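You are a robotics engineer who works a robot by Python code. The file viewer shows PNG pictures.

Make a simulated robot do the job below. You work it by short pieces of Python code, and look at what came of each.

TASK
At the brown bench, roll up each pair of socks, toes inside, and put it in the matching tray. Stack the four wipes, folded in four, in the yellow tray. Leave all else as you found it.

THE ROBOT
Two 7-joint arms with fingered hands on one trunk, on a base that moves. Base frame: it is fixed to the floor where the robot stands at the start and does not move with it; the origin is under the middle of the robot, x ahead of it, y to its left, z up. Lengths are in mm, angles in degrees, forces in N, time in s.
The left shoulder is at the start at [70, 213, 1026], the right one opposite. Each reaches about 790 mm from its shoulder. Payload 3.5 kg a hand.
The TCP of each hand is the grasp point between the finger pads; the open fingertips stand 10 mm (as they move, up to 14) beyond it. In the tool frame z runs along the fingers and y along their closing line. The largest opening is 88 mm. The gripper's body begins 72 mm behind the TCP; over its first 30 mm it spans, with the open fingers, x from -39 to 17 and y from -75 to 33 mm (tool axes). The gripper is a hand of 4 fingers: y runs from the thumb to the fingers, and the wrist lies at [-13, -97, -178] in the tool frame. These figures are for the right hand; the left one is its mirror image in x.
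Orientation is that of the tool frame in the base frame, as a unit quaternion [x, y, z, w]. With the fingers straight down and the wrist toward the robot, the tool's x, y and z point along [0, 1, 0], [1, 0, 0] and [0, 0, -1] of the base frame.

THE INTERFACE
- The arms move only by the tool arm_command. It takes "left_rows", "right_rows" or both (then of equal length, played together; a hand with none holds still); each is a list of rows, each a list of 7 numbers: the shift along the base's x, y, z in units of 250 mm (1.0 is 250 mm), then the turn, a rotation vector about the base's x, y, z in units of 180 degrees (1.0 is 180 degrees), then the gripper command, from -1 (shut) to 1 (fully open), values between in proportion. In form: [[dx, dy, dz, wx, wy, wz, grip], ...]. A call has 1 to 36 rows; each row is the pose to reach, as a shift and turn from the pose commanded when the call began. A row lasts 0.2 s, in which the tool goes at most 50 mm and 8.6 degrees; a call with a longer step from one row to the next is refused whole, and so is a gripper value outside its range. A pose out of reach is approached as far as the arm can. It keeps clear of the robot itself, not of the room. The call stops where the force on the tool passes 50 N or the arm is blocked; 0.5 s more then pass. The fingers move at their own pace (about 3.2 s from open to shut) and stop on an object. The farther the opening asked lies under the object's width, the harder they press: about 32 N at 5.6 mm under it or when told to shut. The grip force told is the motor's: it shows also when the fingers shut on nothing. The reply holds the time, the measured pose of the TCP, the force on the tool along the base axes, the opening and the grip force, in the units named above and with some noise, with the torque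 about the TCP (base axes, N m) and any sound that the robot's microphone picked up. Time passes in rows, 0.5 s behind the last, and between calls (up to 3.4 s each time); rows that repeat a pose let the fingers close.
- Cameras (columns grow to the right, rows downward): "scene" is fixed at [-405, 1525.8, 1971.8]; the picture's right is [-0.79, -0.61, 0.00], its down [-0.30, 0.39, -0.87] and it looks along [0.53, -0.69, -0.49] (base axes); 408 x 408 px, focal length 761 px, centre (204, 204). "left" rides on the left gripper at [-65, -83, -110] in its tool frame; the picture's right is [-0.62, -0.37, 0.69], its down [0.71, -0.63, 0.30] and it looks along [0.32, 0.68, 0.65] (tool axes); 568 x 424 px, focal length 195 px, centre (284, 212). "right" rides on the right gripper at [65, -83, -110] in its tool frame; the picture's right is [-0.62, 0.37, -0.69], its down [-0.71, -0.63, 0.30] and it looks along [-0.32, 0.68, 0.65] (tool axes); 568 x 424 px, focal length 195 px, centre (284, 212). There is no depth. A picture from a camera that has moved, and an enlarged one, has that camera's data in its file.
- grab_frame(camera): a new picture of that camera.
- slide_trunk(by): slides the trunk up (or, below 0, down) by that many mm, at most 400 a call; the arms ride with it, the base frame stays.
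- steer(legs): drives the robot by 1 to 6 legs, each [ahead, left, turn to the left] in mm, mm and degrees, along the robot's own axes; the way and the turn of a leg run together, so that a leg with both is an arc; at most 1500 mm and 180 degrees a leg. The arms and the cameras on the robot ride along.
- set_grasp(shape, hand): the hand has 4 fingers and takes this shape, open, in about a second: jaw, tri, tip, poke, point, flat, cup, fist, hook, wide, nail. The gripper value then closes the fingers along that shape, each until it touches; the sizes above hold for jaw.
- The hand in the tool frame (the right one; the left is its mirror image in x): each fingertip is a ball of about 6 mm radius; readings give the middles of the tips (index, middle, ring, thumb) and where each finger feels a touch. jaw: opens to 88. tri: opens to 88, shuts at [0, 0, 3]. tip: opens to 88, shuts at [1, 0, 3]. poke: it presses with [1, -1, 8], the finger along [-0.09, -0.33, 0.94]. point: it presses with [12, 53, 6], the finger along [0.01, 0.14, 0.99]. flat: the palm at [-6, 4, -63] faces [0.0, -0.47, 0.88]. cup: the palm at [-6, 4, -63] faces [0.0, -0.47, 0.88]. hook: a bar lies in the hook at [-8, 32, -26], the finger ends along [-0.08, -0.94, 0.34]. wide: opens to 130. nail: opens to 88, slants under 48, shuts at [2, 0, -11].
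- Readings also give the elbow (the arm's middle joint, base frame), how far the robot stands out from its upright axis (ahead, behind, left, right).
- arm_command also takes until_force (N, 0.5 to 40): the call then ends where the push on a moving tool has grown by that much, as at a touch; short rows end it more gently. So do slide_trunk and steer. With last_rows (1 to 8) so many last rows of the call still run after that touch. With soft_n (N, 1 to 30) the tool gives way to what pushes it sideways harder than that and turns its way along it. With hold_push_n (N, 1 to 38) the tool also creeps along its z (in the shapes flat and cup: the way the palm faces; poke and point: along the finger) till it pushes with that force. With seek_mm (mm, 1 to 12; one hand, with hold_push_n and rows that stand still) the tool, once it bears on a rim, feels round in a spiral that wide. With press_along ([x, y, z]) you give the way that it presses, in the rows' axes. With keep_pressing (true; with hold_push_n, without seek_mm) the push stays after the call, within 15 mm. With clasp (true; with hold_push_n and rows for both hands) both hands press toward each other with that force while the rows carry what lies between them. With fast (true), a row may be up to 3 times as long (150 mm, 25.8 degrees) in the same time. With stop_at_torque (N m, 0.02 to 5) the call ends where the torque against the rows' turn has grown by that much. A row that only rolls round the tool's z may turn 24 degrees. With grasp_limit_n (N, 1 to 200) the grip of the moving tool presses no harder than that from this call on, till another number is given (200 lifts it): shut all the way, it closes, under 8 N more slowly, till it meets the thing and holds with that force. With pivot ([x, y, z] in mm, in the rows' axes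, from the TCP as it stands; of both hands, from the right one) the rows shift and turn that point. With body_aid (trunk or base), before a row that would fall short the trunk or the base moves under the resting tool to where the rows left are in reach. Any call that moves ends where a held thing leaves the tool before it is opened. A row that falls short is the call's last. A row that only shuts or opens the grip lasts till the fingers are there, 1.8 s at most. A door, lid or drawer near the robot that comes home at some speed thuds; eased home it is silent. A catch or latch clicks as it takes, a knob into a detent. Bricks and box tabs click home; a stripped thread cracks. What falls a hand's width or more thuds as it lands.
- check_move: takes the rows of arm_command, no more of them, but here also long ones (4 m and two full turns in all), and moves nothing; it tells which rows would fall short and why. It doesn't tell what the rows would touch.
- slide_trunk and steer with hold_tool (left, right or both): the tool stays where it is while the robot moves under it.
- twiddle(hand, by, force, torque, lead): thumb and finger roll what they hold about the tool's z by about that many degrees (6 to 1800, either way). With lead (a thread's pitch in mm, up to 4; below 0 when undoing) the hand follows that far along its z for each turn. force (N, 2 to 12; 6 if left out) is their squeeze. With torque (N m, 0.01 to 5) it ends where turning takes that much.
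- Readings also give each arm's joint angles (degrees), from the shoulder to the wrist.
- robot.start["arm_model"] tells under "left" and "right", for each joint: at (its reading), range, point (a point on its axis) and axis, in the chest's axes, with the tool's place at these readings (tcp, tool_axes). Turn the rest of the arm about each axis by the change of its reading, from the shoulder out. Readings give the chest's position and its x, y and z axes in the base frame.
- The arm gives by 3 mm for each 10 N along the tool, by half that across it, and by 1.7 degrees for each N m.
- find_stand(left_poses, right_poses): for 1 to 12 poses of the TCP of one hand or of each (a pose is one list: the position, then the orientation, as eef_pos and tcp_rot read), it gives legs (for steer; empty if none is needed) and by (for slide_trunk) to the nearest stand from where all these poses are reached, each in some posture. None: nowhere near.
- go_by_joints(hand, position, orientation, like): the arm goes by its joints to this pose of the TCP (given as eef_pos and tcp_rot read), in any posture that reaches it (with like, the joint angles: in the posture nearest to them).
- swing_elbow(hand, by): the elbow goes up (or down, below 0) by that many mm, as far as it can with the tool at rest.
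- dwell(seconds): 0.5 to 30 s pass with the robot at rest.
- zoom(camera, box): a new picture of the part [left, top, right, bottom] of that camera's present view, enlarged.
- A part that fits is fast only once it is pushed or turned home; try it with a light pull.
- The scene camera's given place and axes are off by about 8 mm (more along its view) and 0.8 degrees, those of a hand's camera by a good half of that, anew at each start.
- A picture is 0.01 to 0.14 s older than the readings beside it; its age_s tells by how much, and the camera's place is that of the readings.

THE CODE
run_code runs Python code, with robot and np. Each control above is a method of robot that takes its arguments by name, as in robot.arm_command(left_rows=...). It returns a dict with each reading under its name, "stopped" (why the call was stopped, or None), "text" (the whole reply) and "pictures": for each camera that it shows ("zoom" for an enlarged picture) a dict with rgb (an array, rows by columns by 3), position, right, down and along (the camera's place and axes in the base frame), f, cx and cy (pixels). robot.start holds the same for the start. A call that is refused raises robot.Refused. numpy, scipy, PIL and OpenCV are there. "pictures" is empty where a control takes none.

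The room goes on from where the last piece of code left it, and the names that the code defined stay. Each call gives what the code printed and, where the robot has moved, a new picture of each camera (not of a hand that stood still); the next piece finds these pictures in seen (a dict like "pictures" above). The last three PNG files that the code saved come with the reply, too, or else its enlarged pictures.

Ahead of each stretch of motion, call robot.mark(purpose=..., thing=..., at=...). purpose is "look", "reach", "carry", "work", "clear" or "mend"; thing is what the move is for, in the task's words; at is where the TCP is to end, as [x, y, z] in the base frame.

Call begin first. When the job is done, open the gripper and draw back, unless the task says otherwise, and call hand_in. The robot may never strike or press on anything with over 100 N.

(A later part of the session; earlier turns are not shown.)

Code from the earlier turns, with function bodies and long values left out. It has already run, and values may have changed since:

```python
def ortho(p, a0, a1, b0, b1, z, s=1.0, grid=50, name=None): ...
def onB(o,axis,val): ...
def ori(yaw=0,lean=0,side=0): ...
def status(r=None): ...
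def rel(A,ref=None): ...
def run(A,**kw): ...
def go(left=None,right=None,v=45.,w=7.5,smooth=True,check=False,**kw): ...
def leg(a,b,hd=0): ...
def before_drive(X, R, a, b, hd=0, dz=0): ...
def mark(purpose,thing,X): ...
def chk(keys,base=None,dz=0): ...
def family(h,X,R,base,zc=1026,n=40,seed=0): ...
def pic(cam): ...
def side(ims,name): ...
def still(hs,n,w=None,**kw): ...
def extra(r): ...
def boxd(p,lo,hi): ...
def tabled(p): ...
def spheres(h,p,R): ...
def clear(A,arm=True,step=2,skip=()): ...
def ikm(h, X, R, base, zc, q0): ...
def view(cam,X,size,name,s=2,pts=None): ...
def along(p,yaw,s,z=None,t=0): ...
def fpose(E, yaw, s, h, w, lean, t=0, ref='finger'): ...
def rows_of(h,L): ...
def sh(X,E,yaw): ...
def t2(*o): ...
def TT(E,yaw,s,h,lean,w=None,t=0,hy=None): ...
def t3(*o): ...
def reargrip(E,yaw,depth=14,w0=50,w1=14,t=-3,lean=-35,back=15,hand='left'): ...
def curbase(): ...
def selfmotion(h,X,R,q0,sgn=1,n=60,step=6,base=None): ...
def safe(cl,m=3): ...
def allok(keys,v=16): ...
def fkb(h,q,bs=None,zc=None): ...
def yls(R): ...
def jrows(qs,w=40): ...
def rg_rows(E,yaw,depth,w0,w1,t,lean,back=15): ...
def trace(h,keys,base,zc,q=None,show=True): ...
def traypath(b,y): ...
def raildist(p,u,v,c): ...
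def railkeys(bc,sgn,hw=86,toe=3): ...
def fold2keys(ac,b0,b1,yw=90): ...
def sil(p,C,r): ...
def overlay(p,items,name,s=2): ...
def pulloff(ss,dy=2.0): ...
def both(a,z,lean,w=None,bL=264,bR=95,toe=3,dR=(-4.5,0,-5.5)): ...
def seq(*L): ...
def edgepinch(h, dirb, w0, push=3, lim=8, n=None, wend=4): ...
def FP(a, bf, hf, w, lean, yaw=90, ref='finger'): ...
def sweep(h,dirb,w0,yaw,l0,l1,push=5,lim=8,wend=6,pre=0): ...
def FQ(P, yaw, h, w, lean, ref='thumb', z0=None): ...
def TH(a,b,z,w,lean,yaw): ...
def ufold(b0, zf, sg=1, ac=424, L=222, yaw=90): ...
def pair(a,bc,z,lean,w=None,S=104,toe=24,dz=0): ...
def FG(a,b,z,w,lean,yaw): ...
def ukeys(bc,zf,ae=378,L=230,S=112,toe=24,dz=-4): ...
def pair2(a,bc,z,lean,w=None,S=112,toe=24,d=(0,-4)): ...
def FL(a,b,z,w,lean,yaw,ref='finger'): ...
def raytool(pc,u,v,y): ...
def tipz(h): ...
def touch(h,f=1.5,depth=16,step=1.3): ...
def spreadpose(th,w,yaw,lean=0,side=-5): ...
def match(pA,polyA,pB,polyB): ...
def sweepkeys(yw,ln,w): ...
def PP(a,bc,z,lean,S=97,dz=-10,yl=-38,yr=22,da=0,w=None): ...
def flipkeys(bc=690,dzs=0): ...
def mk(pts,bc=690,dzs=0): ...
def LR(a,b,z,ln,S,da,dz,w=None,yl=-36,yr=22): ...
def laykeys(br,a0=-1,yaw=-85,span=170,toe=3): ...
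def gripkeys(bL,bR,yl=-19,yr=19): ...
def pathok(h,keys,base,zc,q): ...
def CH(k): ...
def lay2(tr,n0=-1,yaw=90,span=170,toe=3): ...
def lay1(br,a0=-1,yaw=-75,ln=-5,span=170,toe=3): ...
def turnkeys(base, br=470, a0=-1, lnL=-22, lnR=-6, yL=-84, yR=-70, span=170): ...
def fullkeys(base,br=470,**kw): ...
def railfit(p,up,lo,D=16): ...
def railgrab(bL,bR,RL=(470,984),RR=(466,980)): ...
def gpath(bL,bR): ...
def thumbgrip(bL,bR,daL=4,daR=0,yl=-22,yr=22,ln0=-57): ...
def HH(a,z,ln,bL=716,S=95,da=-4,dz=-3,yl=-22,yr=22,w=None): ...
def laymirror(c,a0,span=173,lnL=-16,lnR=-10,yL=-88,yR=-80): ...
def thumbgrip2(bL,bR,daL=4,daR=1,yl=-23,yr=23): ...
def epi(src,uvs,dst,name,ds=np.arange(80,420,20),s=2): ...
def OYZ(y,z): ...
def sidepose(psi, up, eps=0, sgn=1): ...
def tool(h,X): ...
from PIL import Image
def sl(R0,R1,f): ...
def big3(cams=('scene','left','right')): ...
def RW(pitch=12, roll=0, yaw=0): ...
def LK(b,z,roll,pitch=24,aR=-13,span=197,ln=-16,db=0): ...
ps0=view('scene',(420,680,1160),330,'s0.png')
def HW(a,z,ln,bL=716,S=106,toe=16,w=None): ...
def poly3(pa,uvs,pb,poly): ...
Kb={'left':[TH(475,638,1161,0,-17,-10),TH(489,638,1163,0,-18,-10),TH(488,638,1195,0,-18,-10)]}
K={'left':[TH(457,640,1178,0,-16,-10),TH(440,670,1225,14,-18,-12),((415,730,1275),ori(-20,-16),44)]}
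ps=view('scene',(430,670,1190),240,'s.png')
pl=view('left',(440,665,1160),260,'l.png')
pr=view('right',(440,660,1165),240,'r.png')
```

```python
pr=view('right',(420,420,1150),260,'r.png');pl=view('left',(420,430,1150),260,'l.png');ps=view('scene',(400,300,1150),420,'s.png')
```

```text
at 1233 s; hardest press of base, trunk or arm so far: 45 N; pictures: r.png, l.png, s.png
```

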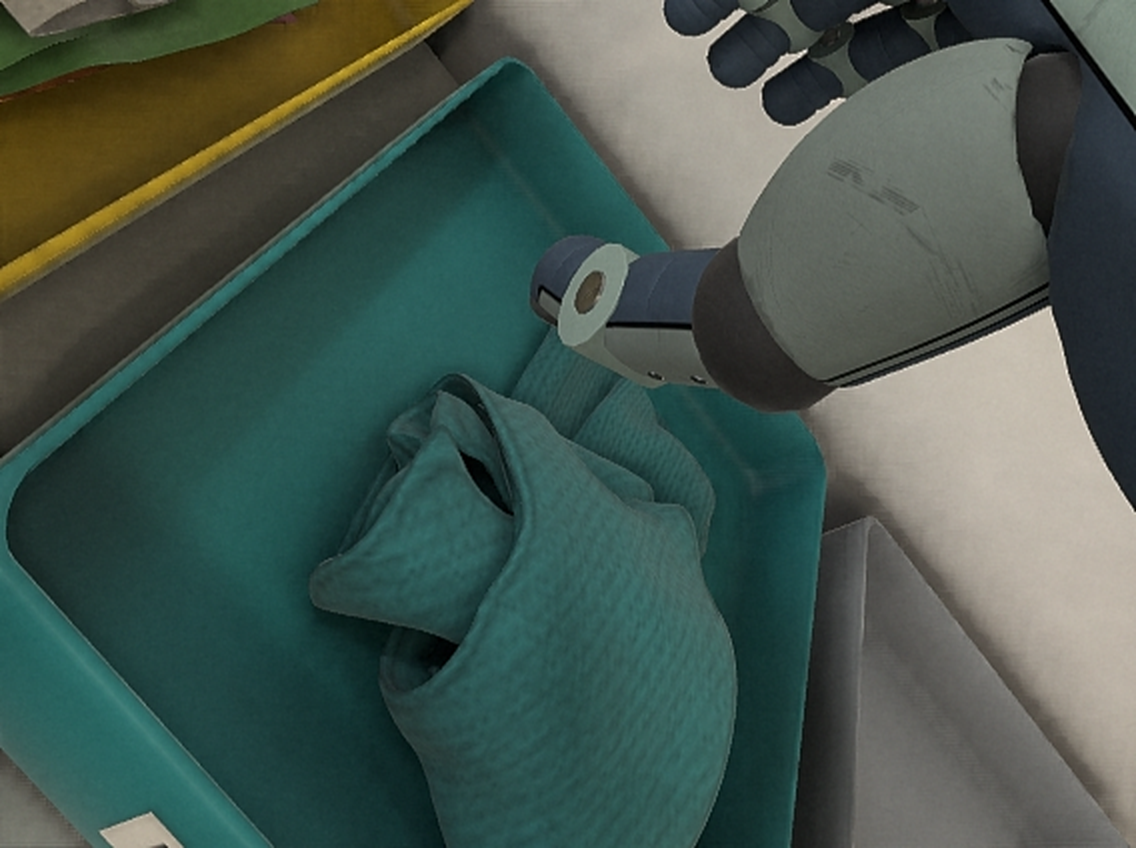

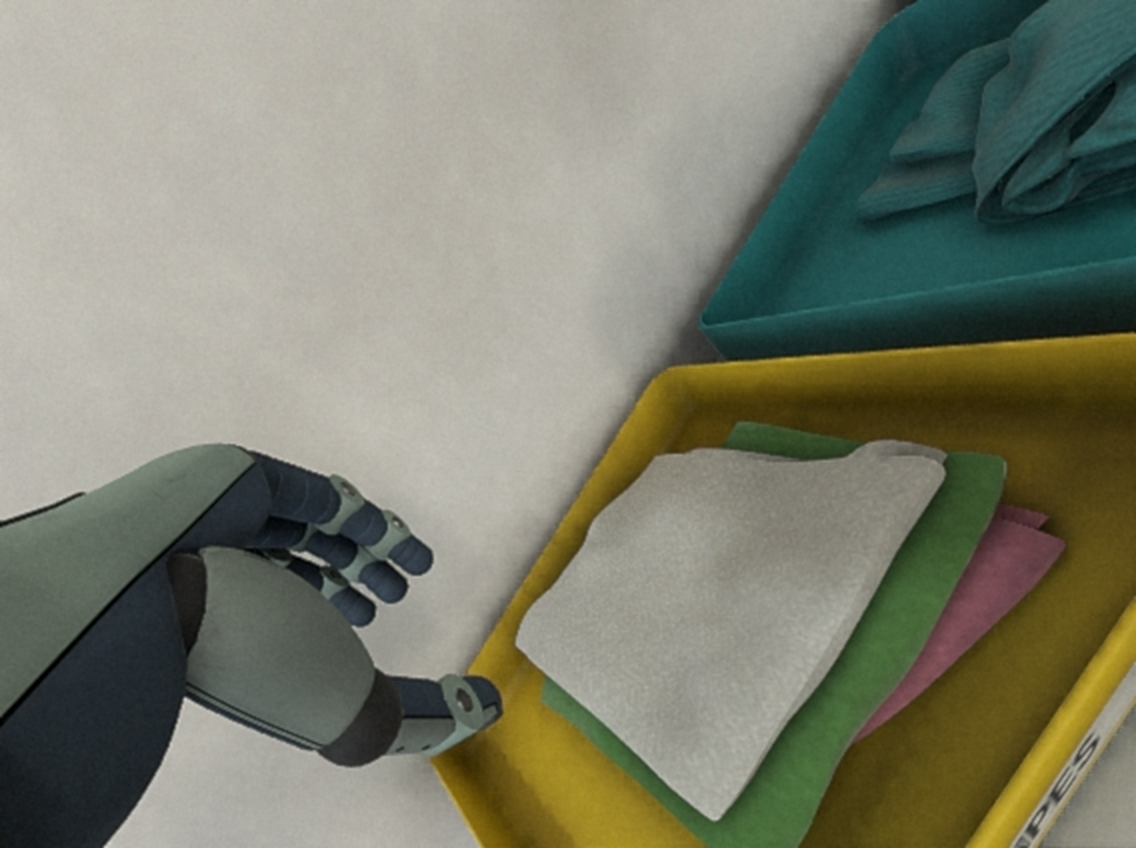

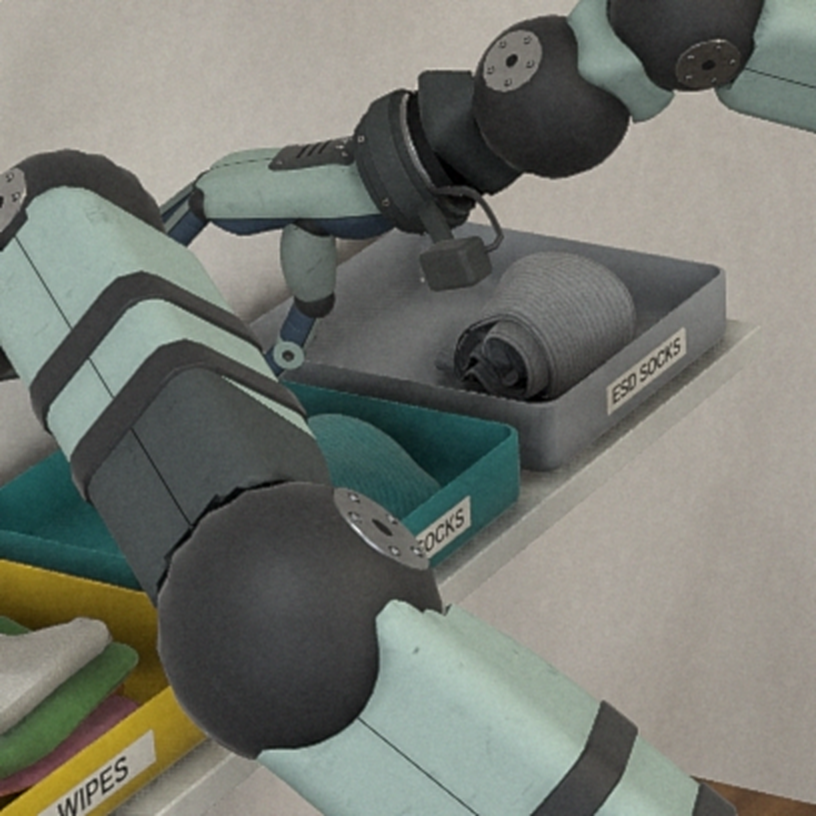

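```python
prf=pic('right');plf=pic('left')
ortho(prf,310,540,290,560,1135,s=3.2,name='o.png')
# scene picture from before (ps0) against the hand cameras
print('cuff corner',t3((ps0,360,195),(pl,860,212)))
print('cuff2 corner',t3((ps0,400,160),(pl,892,158)))
print('roll back-left',t3((ps0,432,240),(pl,978,215)),t3((ps0,432,240),(pr,450,376)))
print('inner tip',t3((ps0,555,272),(pr,312,590)))
print('outer rim front',t3((ps0,590,215),(pr,395,700)))
epi(ps0,[(590,95),(500,122),(705,170),(470,118),(520,178)],pr,'e.png',ds=np.arange(1780,1980,10))
ps0z=ps0;Image.fromarray(ps0['rgb'][10:160,160:380]).resize((1100,750),Image.LANCZOS).save('z.png')
```

```text
cuff corner (array([ 491.8,  426.6, 1131.9]), [1.9, 1.9])
cuff2 corner (array([ 481.1,  408.8, 1144.6]), [1.5, 1.5])
roll back-left (array([ 432.8,  455.6, 1134.9]), [2.4, 2.4]) (array([ 426.9,  466. , 1138.5]), [1.3, 1.3])
inner tip (array([ 367.3,  461.5, 1134.1]), [0.3, 0.3])
outer rim front (array([ 356.8,  441.8, 1154.8]), [2.2, 2.2])
at 1233 s; hardest press of base, trunk or arm so far: 45 N; pictures: o.png, e.png, z.png
```

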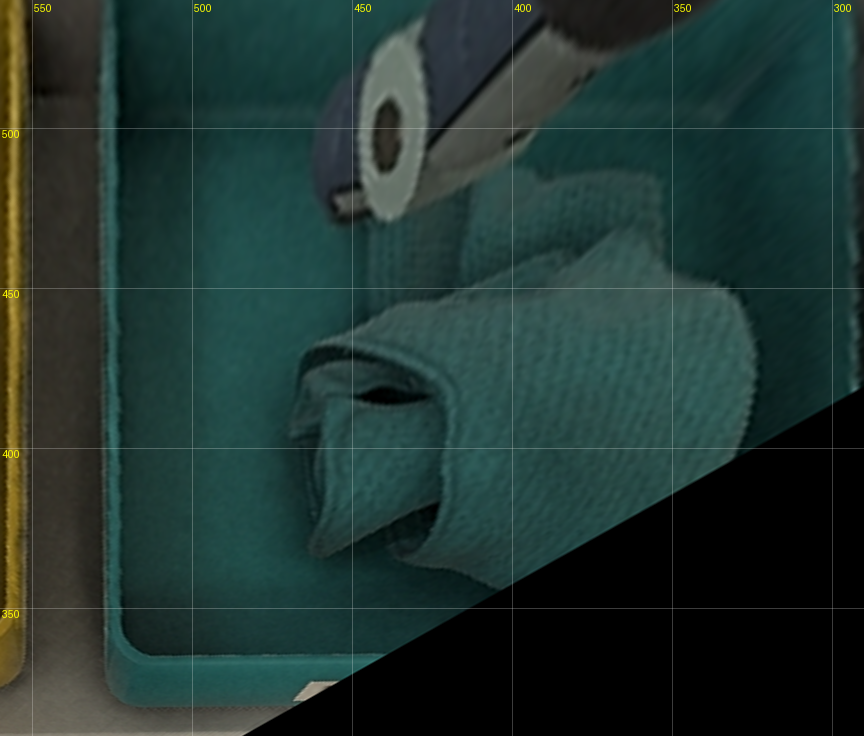

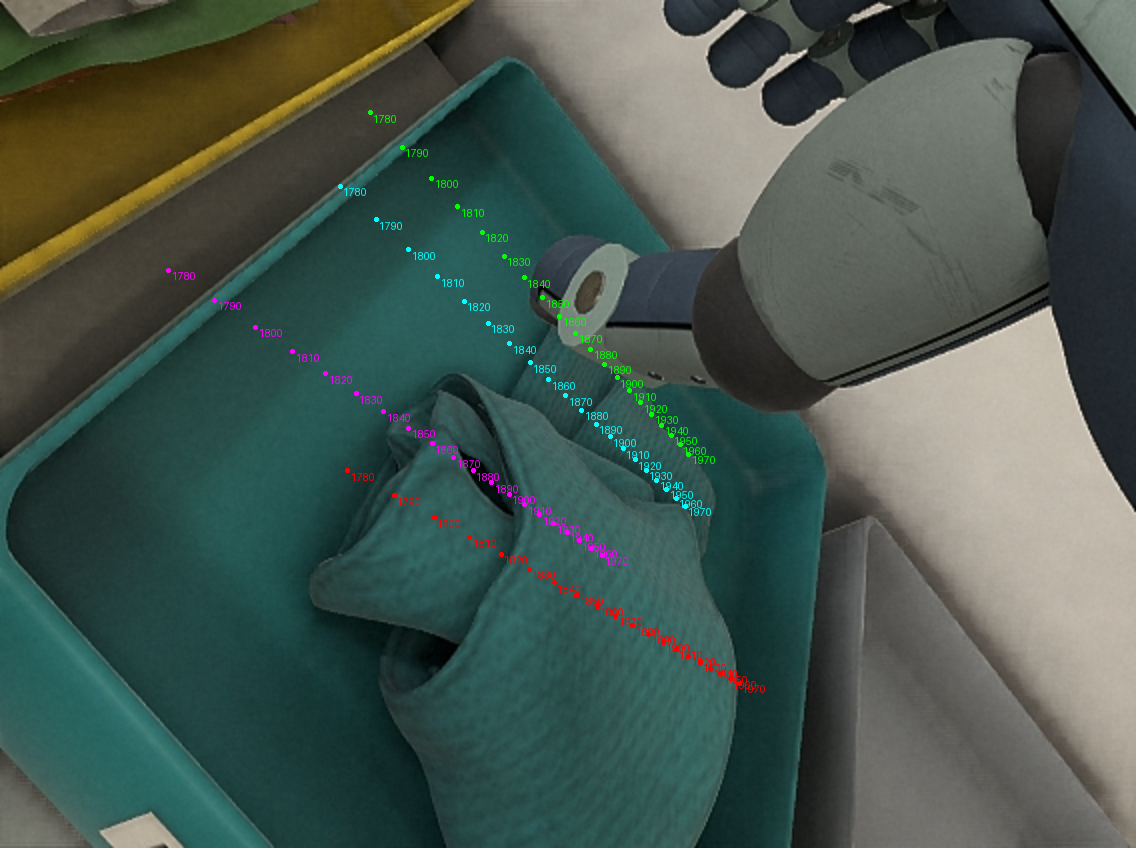

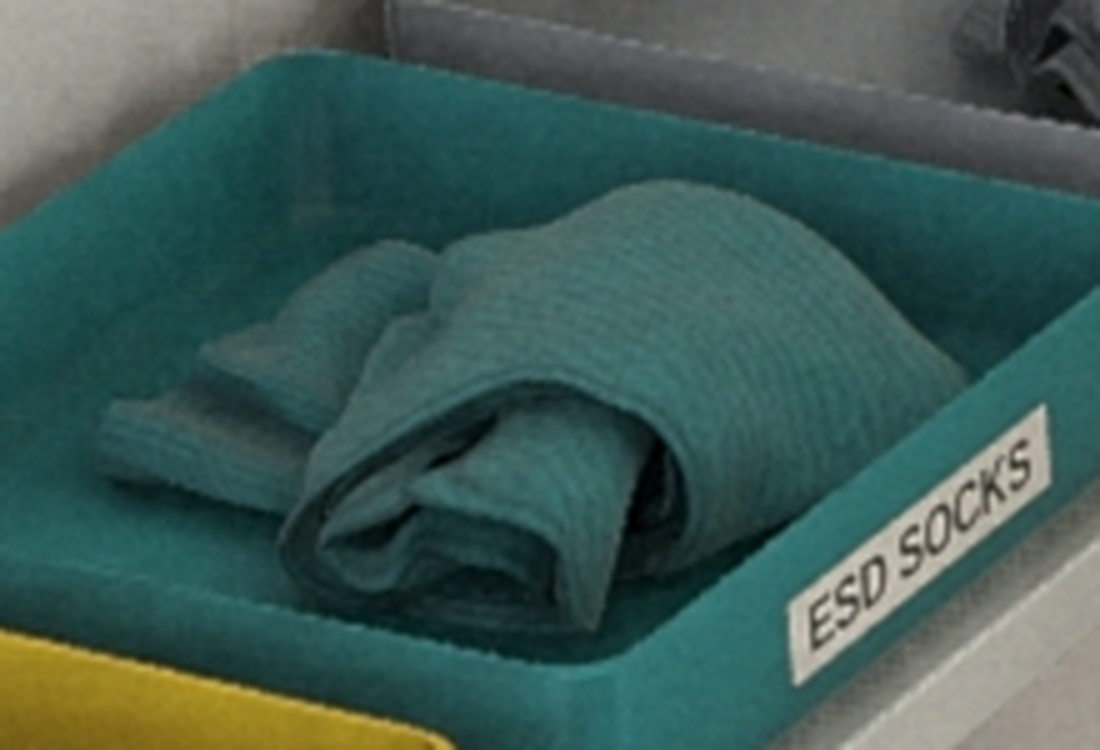

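```python
rim=[(460,378),(492,405),(510,470),(517,530),(490,590),(460,648),(415,692)]
print('rim');poly3(ps0,[(470,195),(500,180),(530,175),(560,183),(585,205)],pr,rim)
K={'left':[((300,790,1270),ori(-20,-20),44),((170,860,1130),ori(-15,-25),44)],
   'right':[((368,450,1250),ori(10,-22),20),((366,402,1205),ori(3,-22),0)]}
ok=allok(K,v=25);print(ok)
if ok:
    mark('reach','teal socks',(366,402,1205))
    go(**K,v=[28,28]);status()
ps=view('scene',(410,410,1150),240,'s.png');pr=view('right',(400,400,1150),220,'r.png')
```

```text
rim
   (470, 195) [ 399.  475. 1171.] [0.2, 0.2] [460. 378.]
   (500, 180) [ 396.  455. 1170.] [0.0, 0.0] [504. 450.]
   (530, 175) [ 388.  444. 1170.] [0.1, 0.1] [515. 516.]
   (560, 183) [ 376.  439. 1166.] [0.1, 0.1] [491. 587.]
   (585, 205) [ 366.  435. 1155.] [0.1, 0.1] [448. 660.]
NOT OK left hand would fall short: row 12, 13, 14 (row 12: joint 4 at its end (1 is at the shoulder); short by 5.0 mm and 0.0 degrees; the last pose is in reach with the trunk moved by -100.0 mm; with body_aid the robot looks for a place from which the rows are in reach) {'left': {'IKerr': (33.1, 13)}, 'right': {}}
False
at 1233 s; hardest press of base, trunk or arm so far: 45 N; pictures: scene, s.png, r.png
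```

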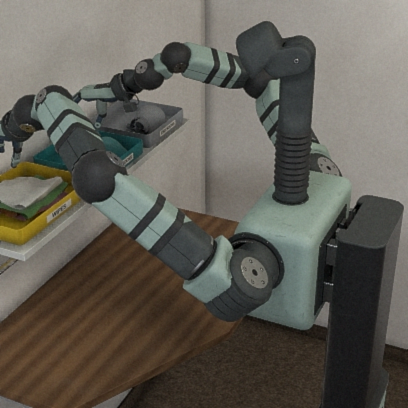

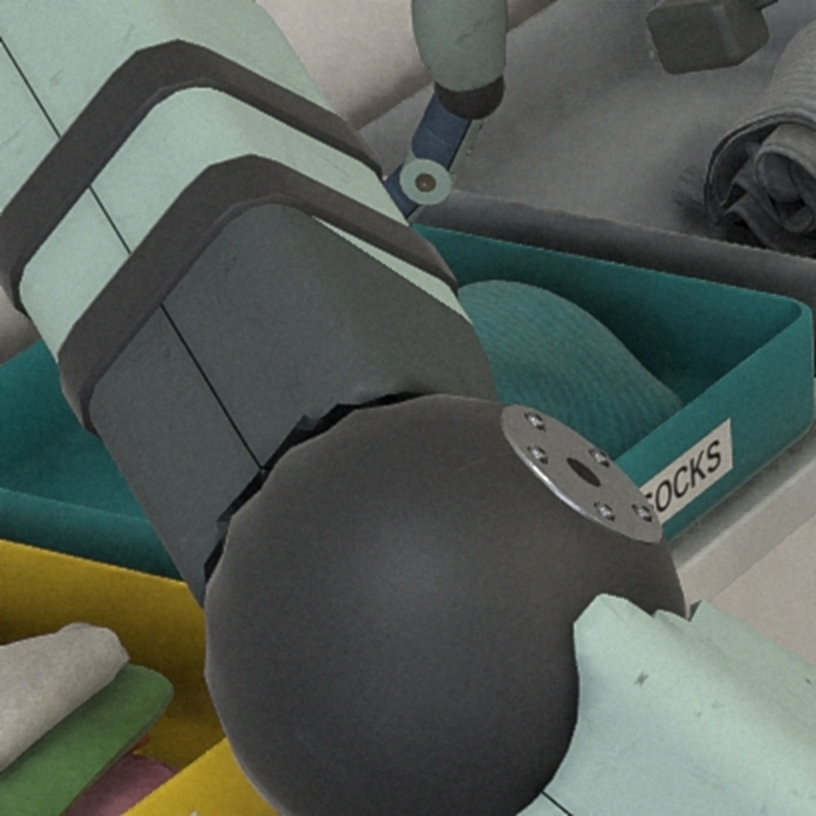

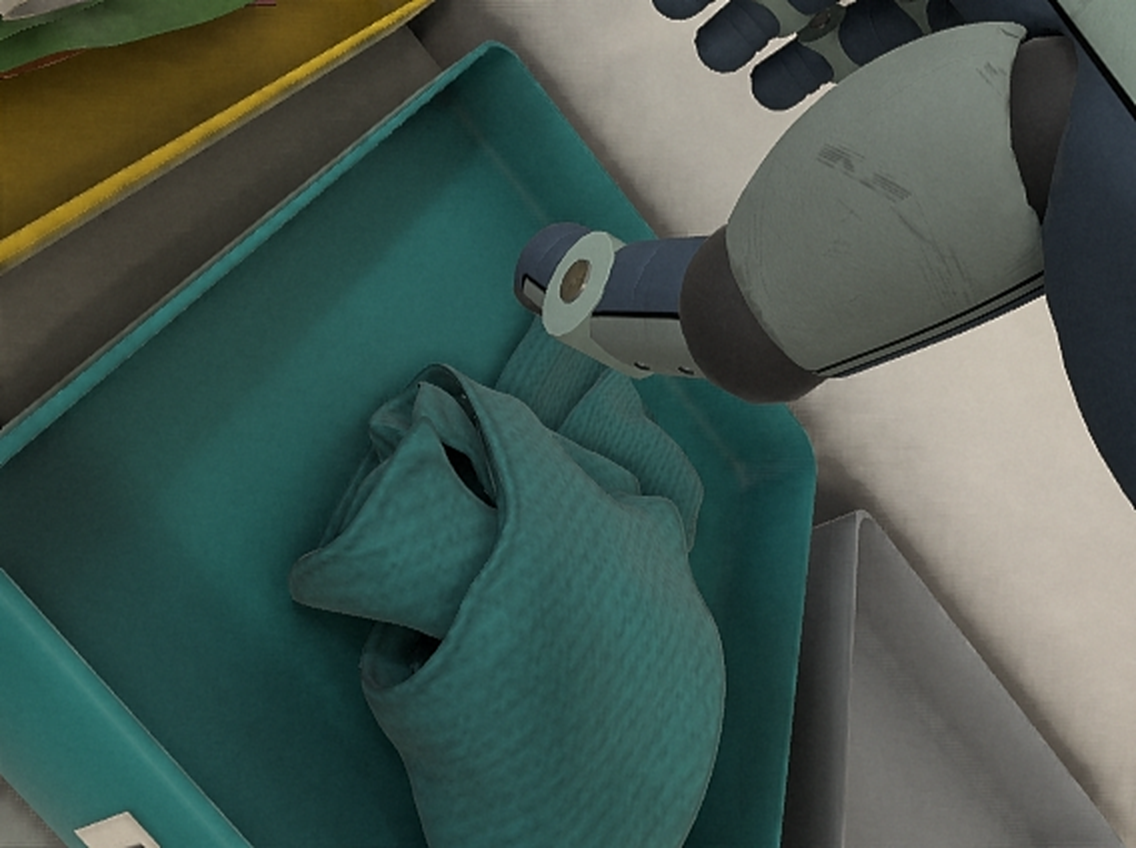

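```python
K={'left':[((330,860,1270),ori(-20,-20),44),((240,1000,1130),ori(-15,-25),44)],
   'right':[((368,450,1250),ori(10,-22),20),((366,402,1205),ori(3,-22),0)]}
ok=allok(K,v=25);print(ok)
if ok:
    mark('reach','teal socks',(366,402,1205))
    go(**K,v=[32,32]);status()
ps=view('scene',(410,410,1150),240,'s.png');pr=view('right',(400,400,1150),220,'r.png')
```

```text
True
left [ 239.4 1000.1 1130.3] yaw/lean/side [-15.1 -24.7   0.3] w 42.5 gf 0.1 F [-0.2, -0.6, -0.6] q [147, 94, 57, 125, 53, 8, -74] elbow [-158.7 1170.1 1200.9]
right [ 365.1  401.7 1205.4] yaw/lean/side [  3.1 -22.1  -0.1] w 0.0 gf 2.9 F [0.2, 1.9, 0.7] q [126, 54, 79, 99, 60, 16, -50] elbow [ -11.7  227.1 1317.1]
t 1236.2 base [-246.7  664.3] 0.0 chest z 1205.5 stopped None
at 1237 s; hardest press of base, trunk or arm so far: 45 N; pictures: scene, right, left, s.png, r.png
```

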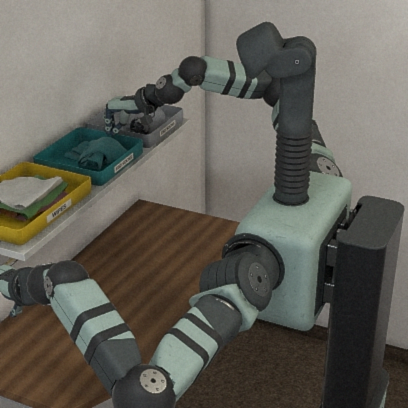

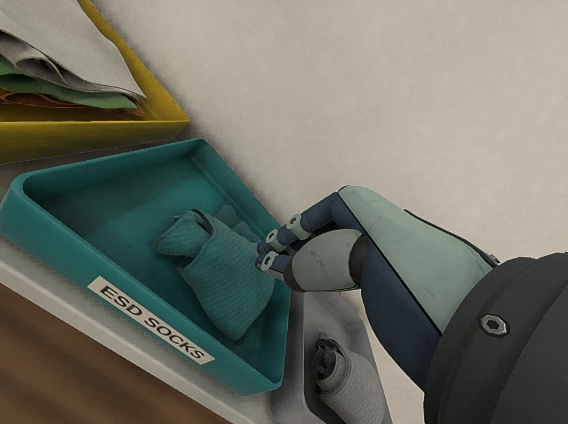

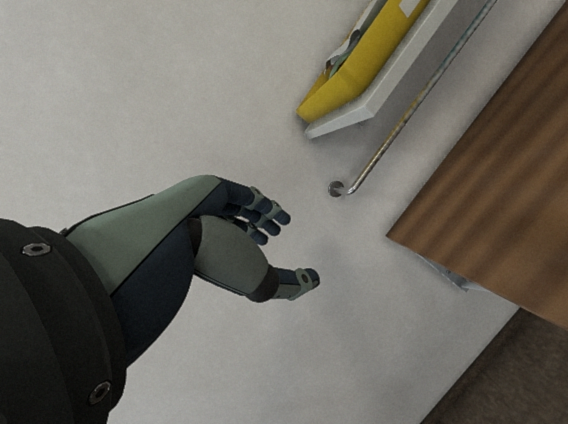

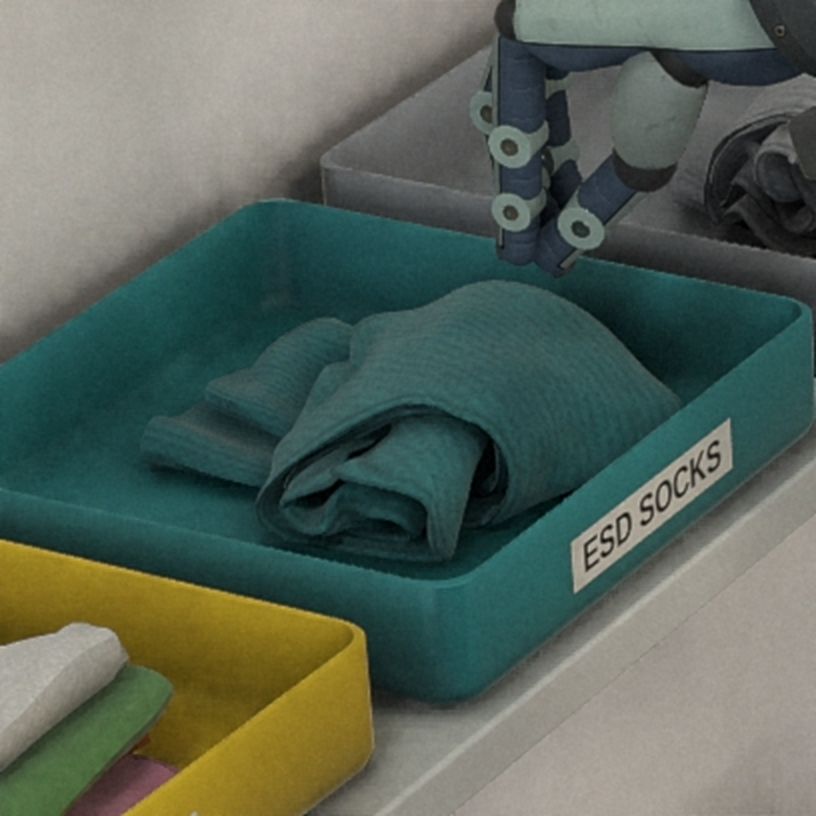

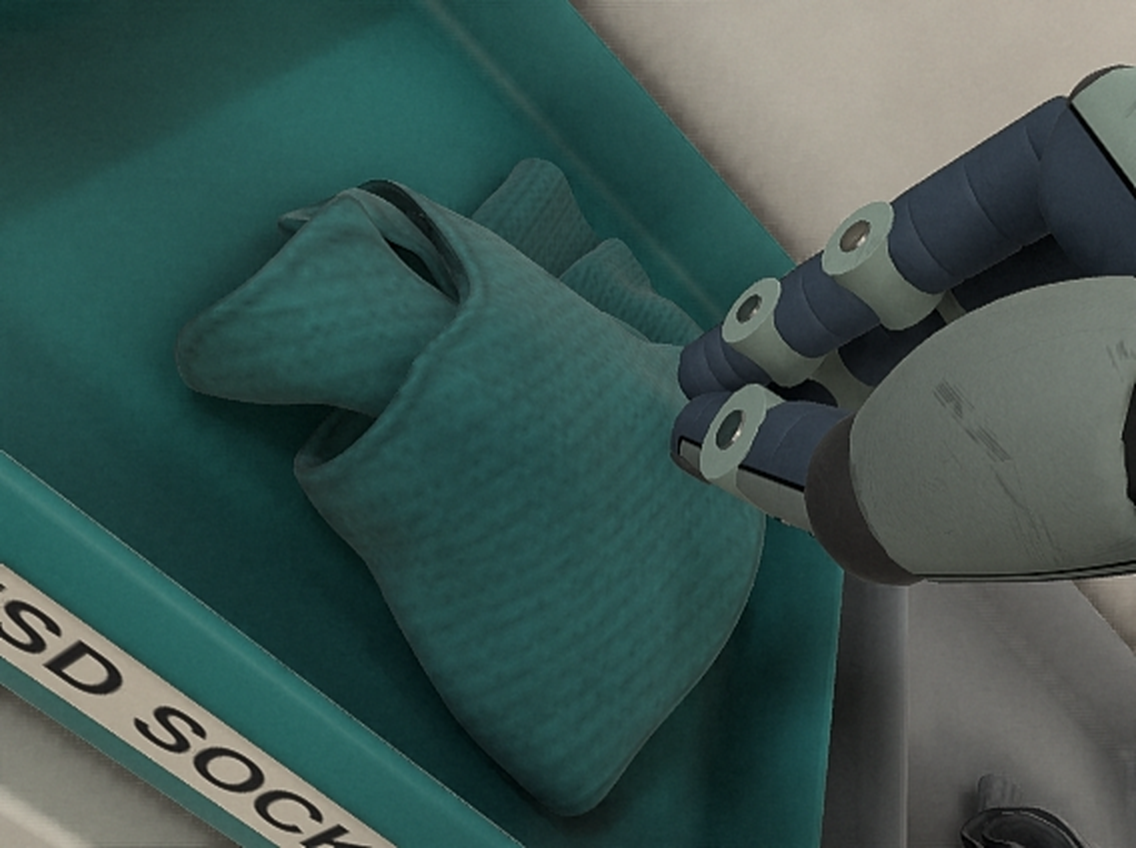

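```python
Rt=ori(3,-20)
K={'right':[((364,402,1172),Rt,0),((372,402,1161),Rt,0),((395,402,1165),Rt,0),((418,402,1166),Rt,0)]}
if allok(K,v=6):
    mark('work','teal socks',(468,402,1160))
    go(**K,v=[12,5,5,5],until_force=9);status();print(tipz('right').round())
ps=view('scene',(410,410,1150),240,'s.png');pr=view('right',(420,400,1150),220,'r.png')
```

```text
left [ 240.   999.6 1130.1] yaw/lean/side [-15.1 -24.7   0.3] w 42.5 gf 0.1 F [-0.4, -0.4, -0.9] q [147, 94, 57, 125, 53, 8, -73] elbow [-157.7 1169.9 1200.8]
right [ 418.   402.5 1166.5] yaw/lean/side [  3.3 -20.1  -0.2] w 0.0 gf 8.2 F [0.0, 1.4, 0.5] q [118, 47, 76, 86, 52, 15, -56] elbow [  21.6  250.9 1305. ]
t 1240.8 base [-246.7  664.3] 0.0 chest z 1205.1 stopped None
[[ 420.  407. 1164.]
 [ 419.  393. 1164.]
 [ 418.  379. 1166.]
 [ 415.  402. 1163.]]
at 1242 s; hardest press of base, trunk or arm so far: 45 N; pictures: scene, right, s.png, r.png
```

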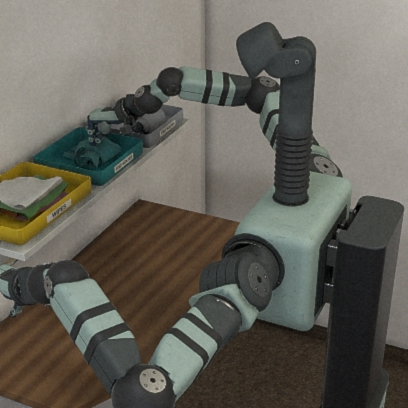

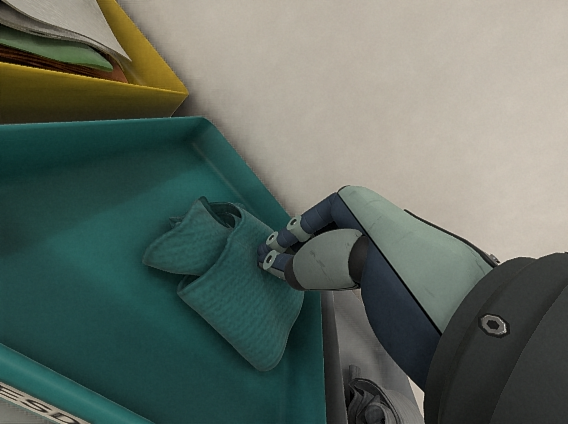

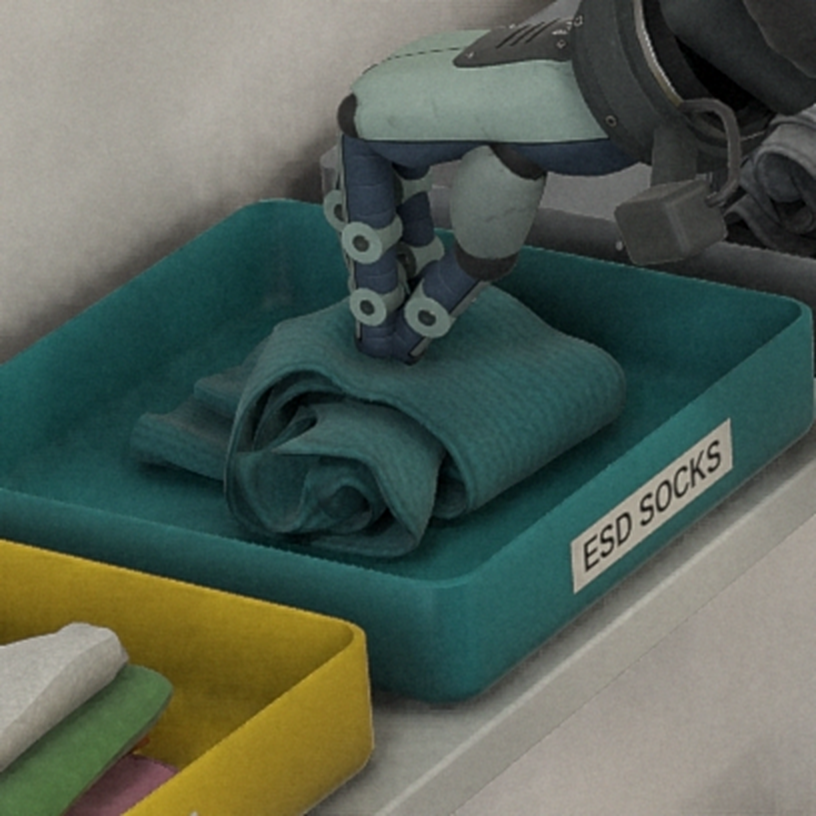

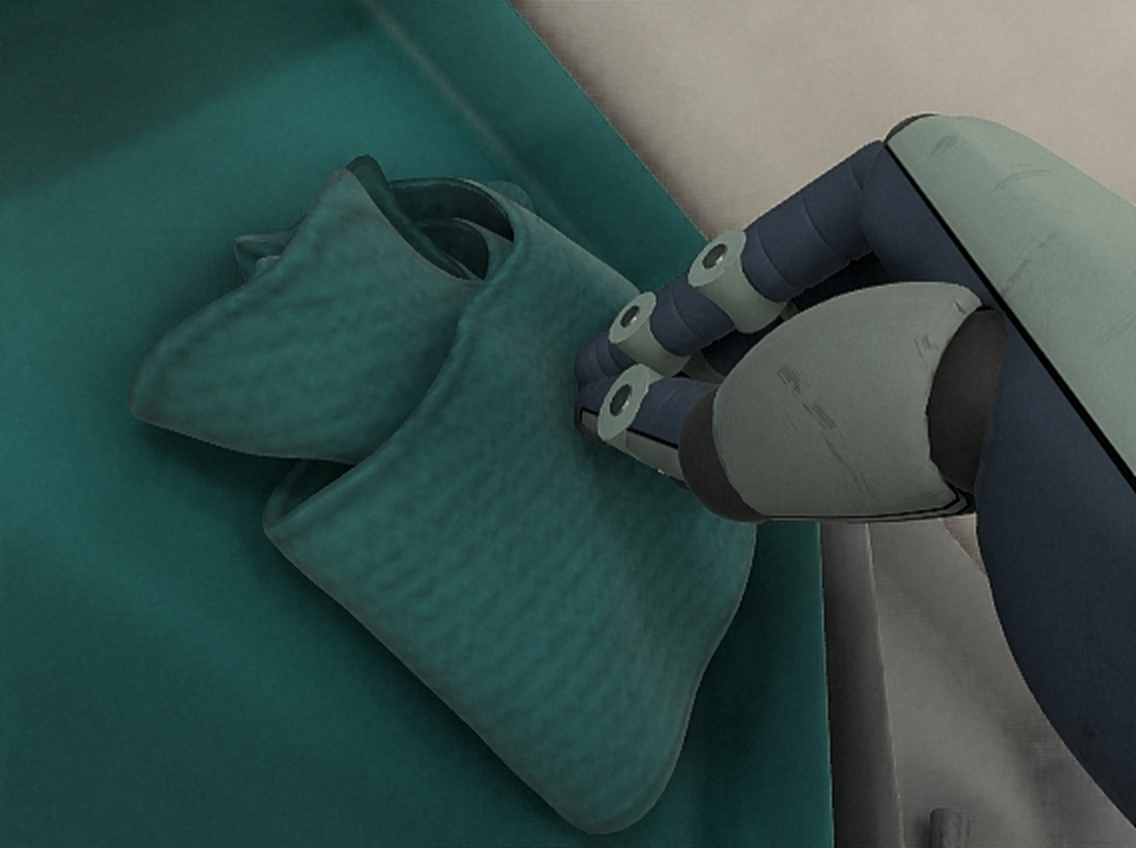

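```python
K={'right':[((440,402,1168),Rt,0),((462,402,1167),Rt,0),((482,402,1163),Rt,0)]}
if allok(K,v=6):
    go(**K,v=5,until_force=9);status();print(tipz('right').round())
ps=view('scene',(430,410,1150),240,'s.png');pr=view('right',(450,400,1150),220,'r.png')
```

```text
left [ 239.4 1000.1 1130.2] yaw/lean/side [-15.1 -24.7   0.3] w 42.5 gf 0.1 F [-0.3, -0.2, -0.9] q [147, 94, 57, 125, 53, 8, -73] elbow [-158.7 1170.  1201.1]
right [ 482.6  401.2 1163.1] yaw/lean/side [  2.8 -20.2  -0.2] w 0.0 gf 7.7 F [-0.1, 1.6, 0.9] q [114, 35, 73, 63, 45, 7, -63] elbow [  60.7  299.  1304. ]
t 1245.3 base [-246.7  664.3] 0.0 chest z 1205.3 stopped None
[[ 485.  405. 1161.]
 [ 484.  392. 1160.]
 [ 483.  378. 1162.]
 [ 480.  400. 1160.]]
at 1245 s; hardest press of base, trunk or arm so far: 45 N; pictures: scene, right, s.png, r.png
```

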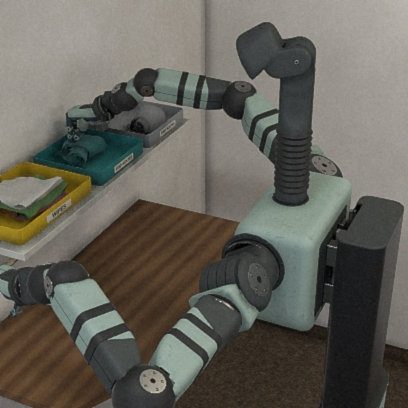

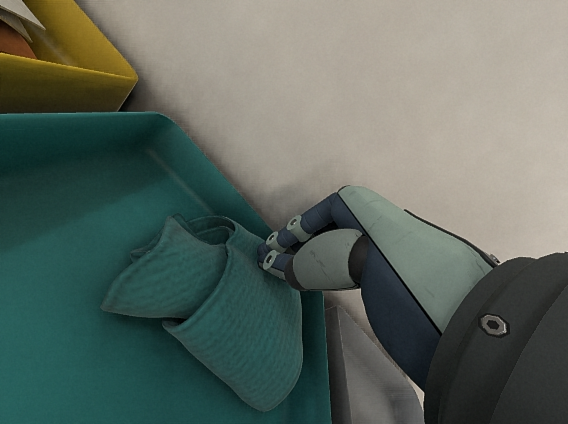

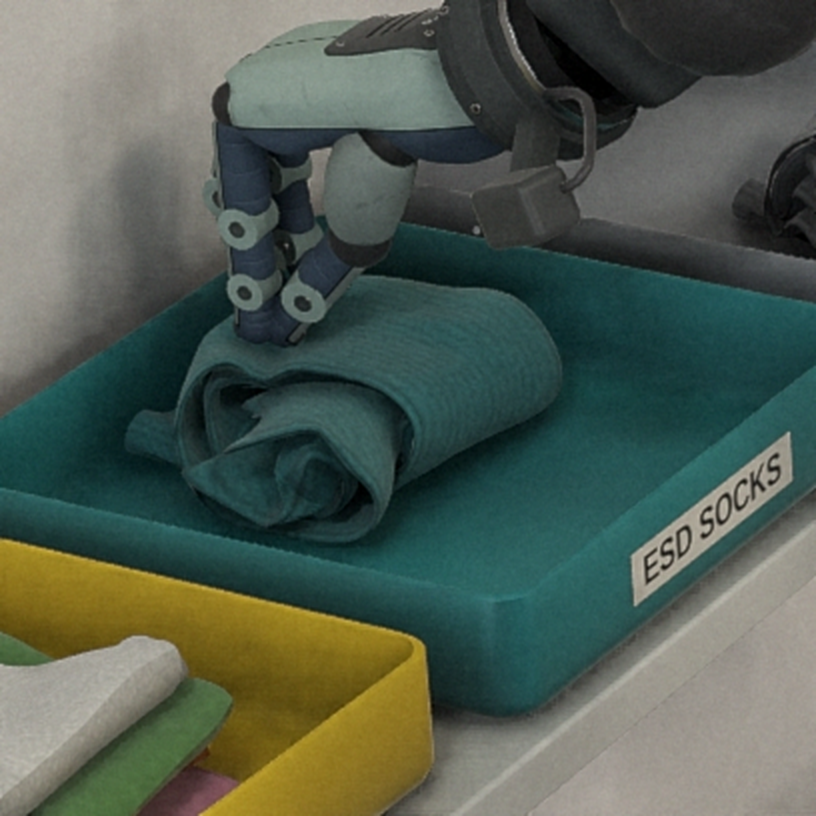

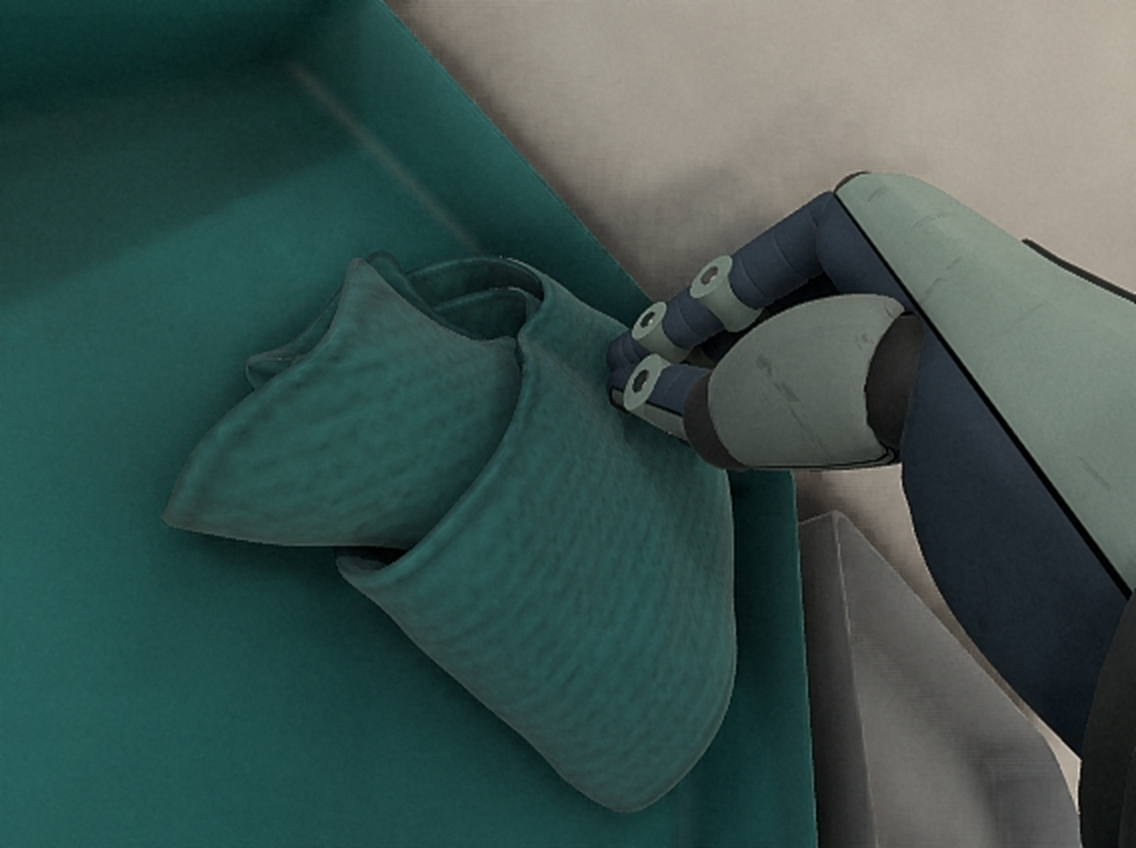

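```python
K={'right':[((491,402,1159),Rt,0),((491,402,1175),Rt,0),((485,402,1205),Rt,0)]}
if allok(K,v=6):
    go(**K,v=[5,6,14],until_force=9);status()
ps=view('scene',(430,410,1150),240,'s.png');pr=view('right',(450,400,1150),220,'r.png')
```

```text
left [ 239.4 1000.2 1130.1] yaw/lean/side [-15.1 -24.7   0.3] w 42.5 gf 0.1 F [-0.2, -0.2, -1.1] q [147, 94, 57, 125, 53, 8, -73] elbow [-158.7 1170.  1201.1]
right [ 485.1  402.1 1204.3] yaw/lean/side [  2.6 -20.    0.3] w 0.0 gf 3.2 F [0.1, 1.6, 0.4] q [118, 32, 73, 56, 49, 1, -64] elbow [  61.6  316.4 1324. ]
t 1248.1 base [-246.7  664.3] 0.0 chest z 1205.3 stopped None
at 1250 s; hardest press of base, trunk or arm so far: 45 N; pictures: scene, right, s.png, r.png
```

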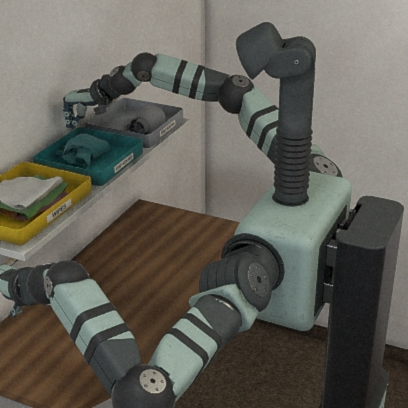

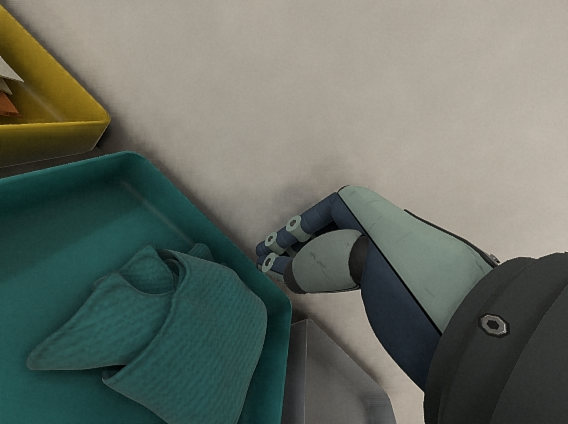

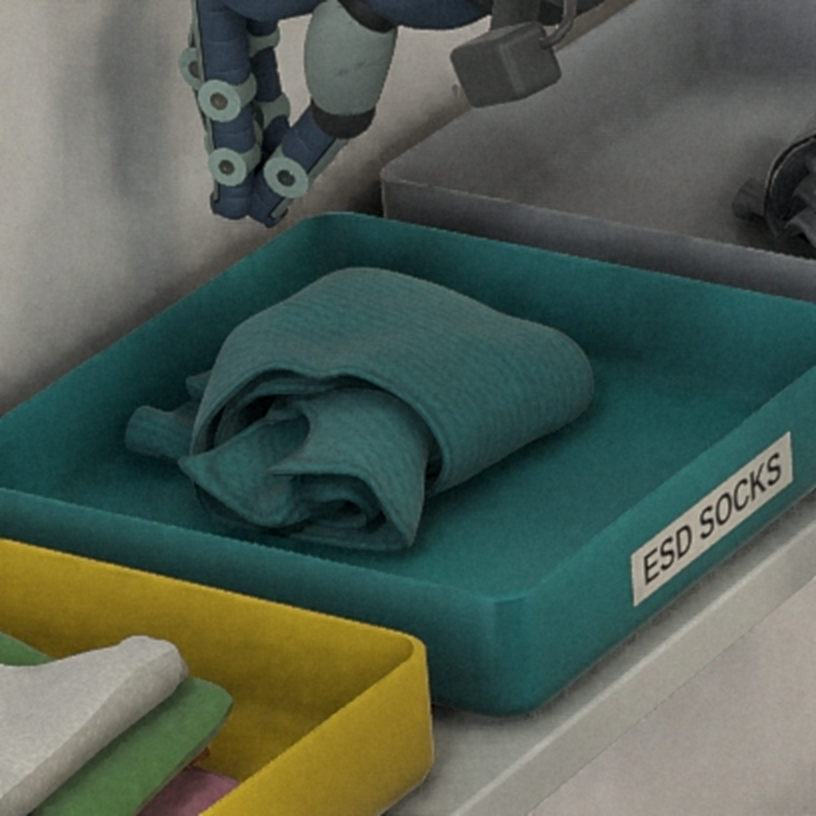

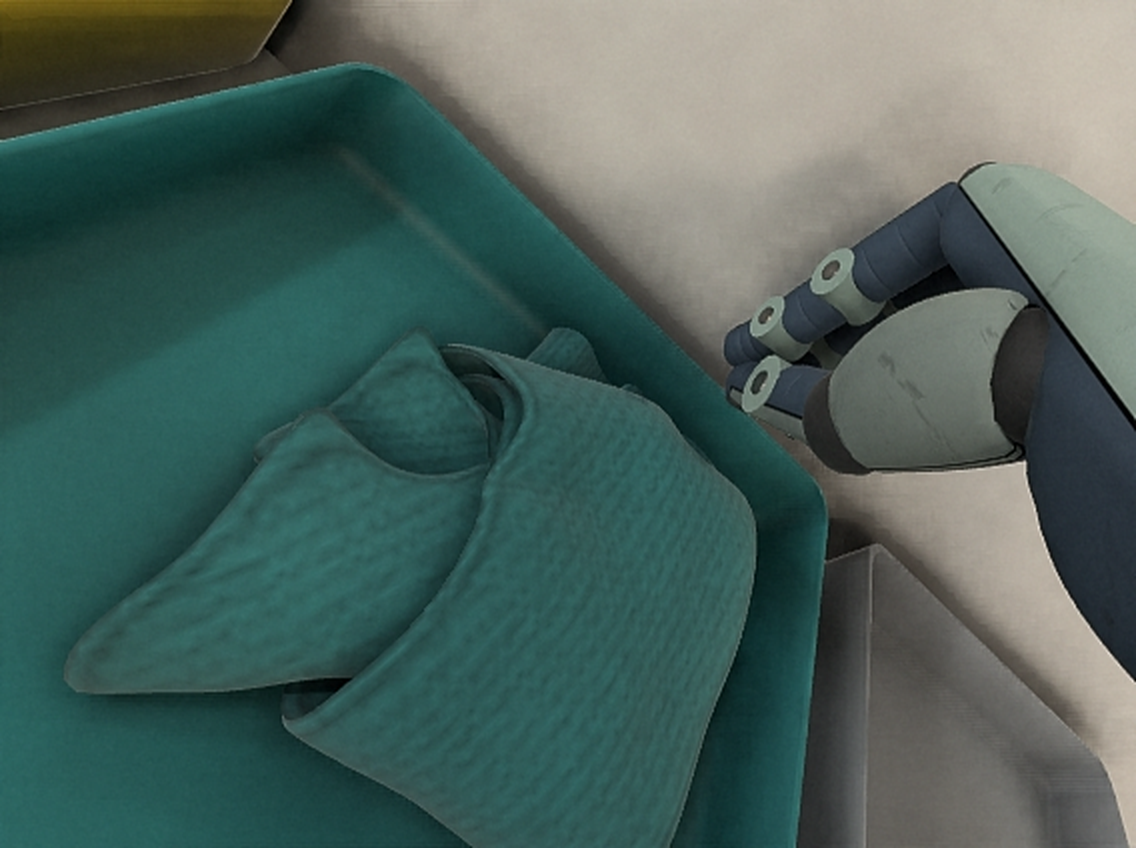

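```python
K={'right':[((420,385,1245),ori(5,-22),35),((250,300,1270),ori(8,-24),88)],
   'left':[((232,1008,1128),None,65),((215,1025,1122),None,88)]}
if allok(K,v=25):
    mark('clear','teal socks',(250,300,1270))
    go(**K,v=[24,26]);still(['left','right'],3);status()
ps=view('scene',(420,680,1150),300,'s.png');ps2=view('scene',(420,300,1150),400,'s2.png');pr=view('right',(420,300,1150),560,'r.png')
```

```text
left [ 214.7 1024.4 1122.2] yaw/lean/side [-15.1 -24.6   0.3] w 87.8 gf 0.2 F [-0.1, -0.3, -0.6] q [148, 102, 61, 126, 59, 5, -79] elbow [-180.9 1166.8 1168. ]
right [ 250.1  300.1 1269.8] yaw/lean/side [  8.1 -23.5   0.2] w 87.7 gf 0.1 F [0.0, 1.7, 0.6] q [142, 76, 85, 107, 74, -1, -64] elbow [-113.9  167.9 1282.2]
t 1256.5 base [-246.7  664.3] 0.0 chest z 1205.6 stopped None
at 1257 s; hardest press of base, trunk or arm so far: 45 N; pictures: scene, right, left, s.png, s2.png, r.png
```

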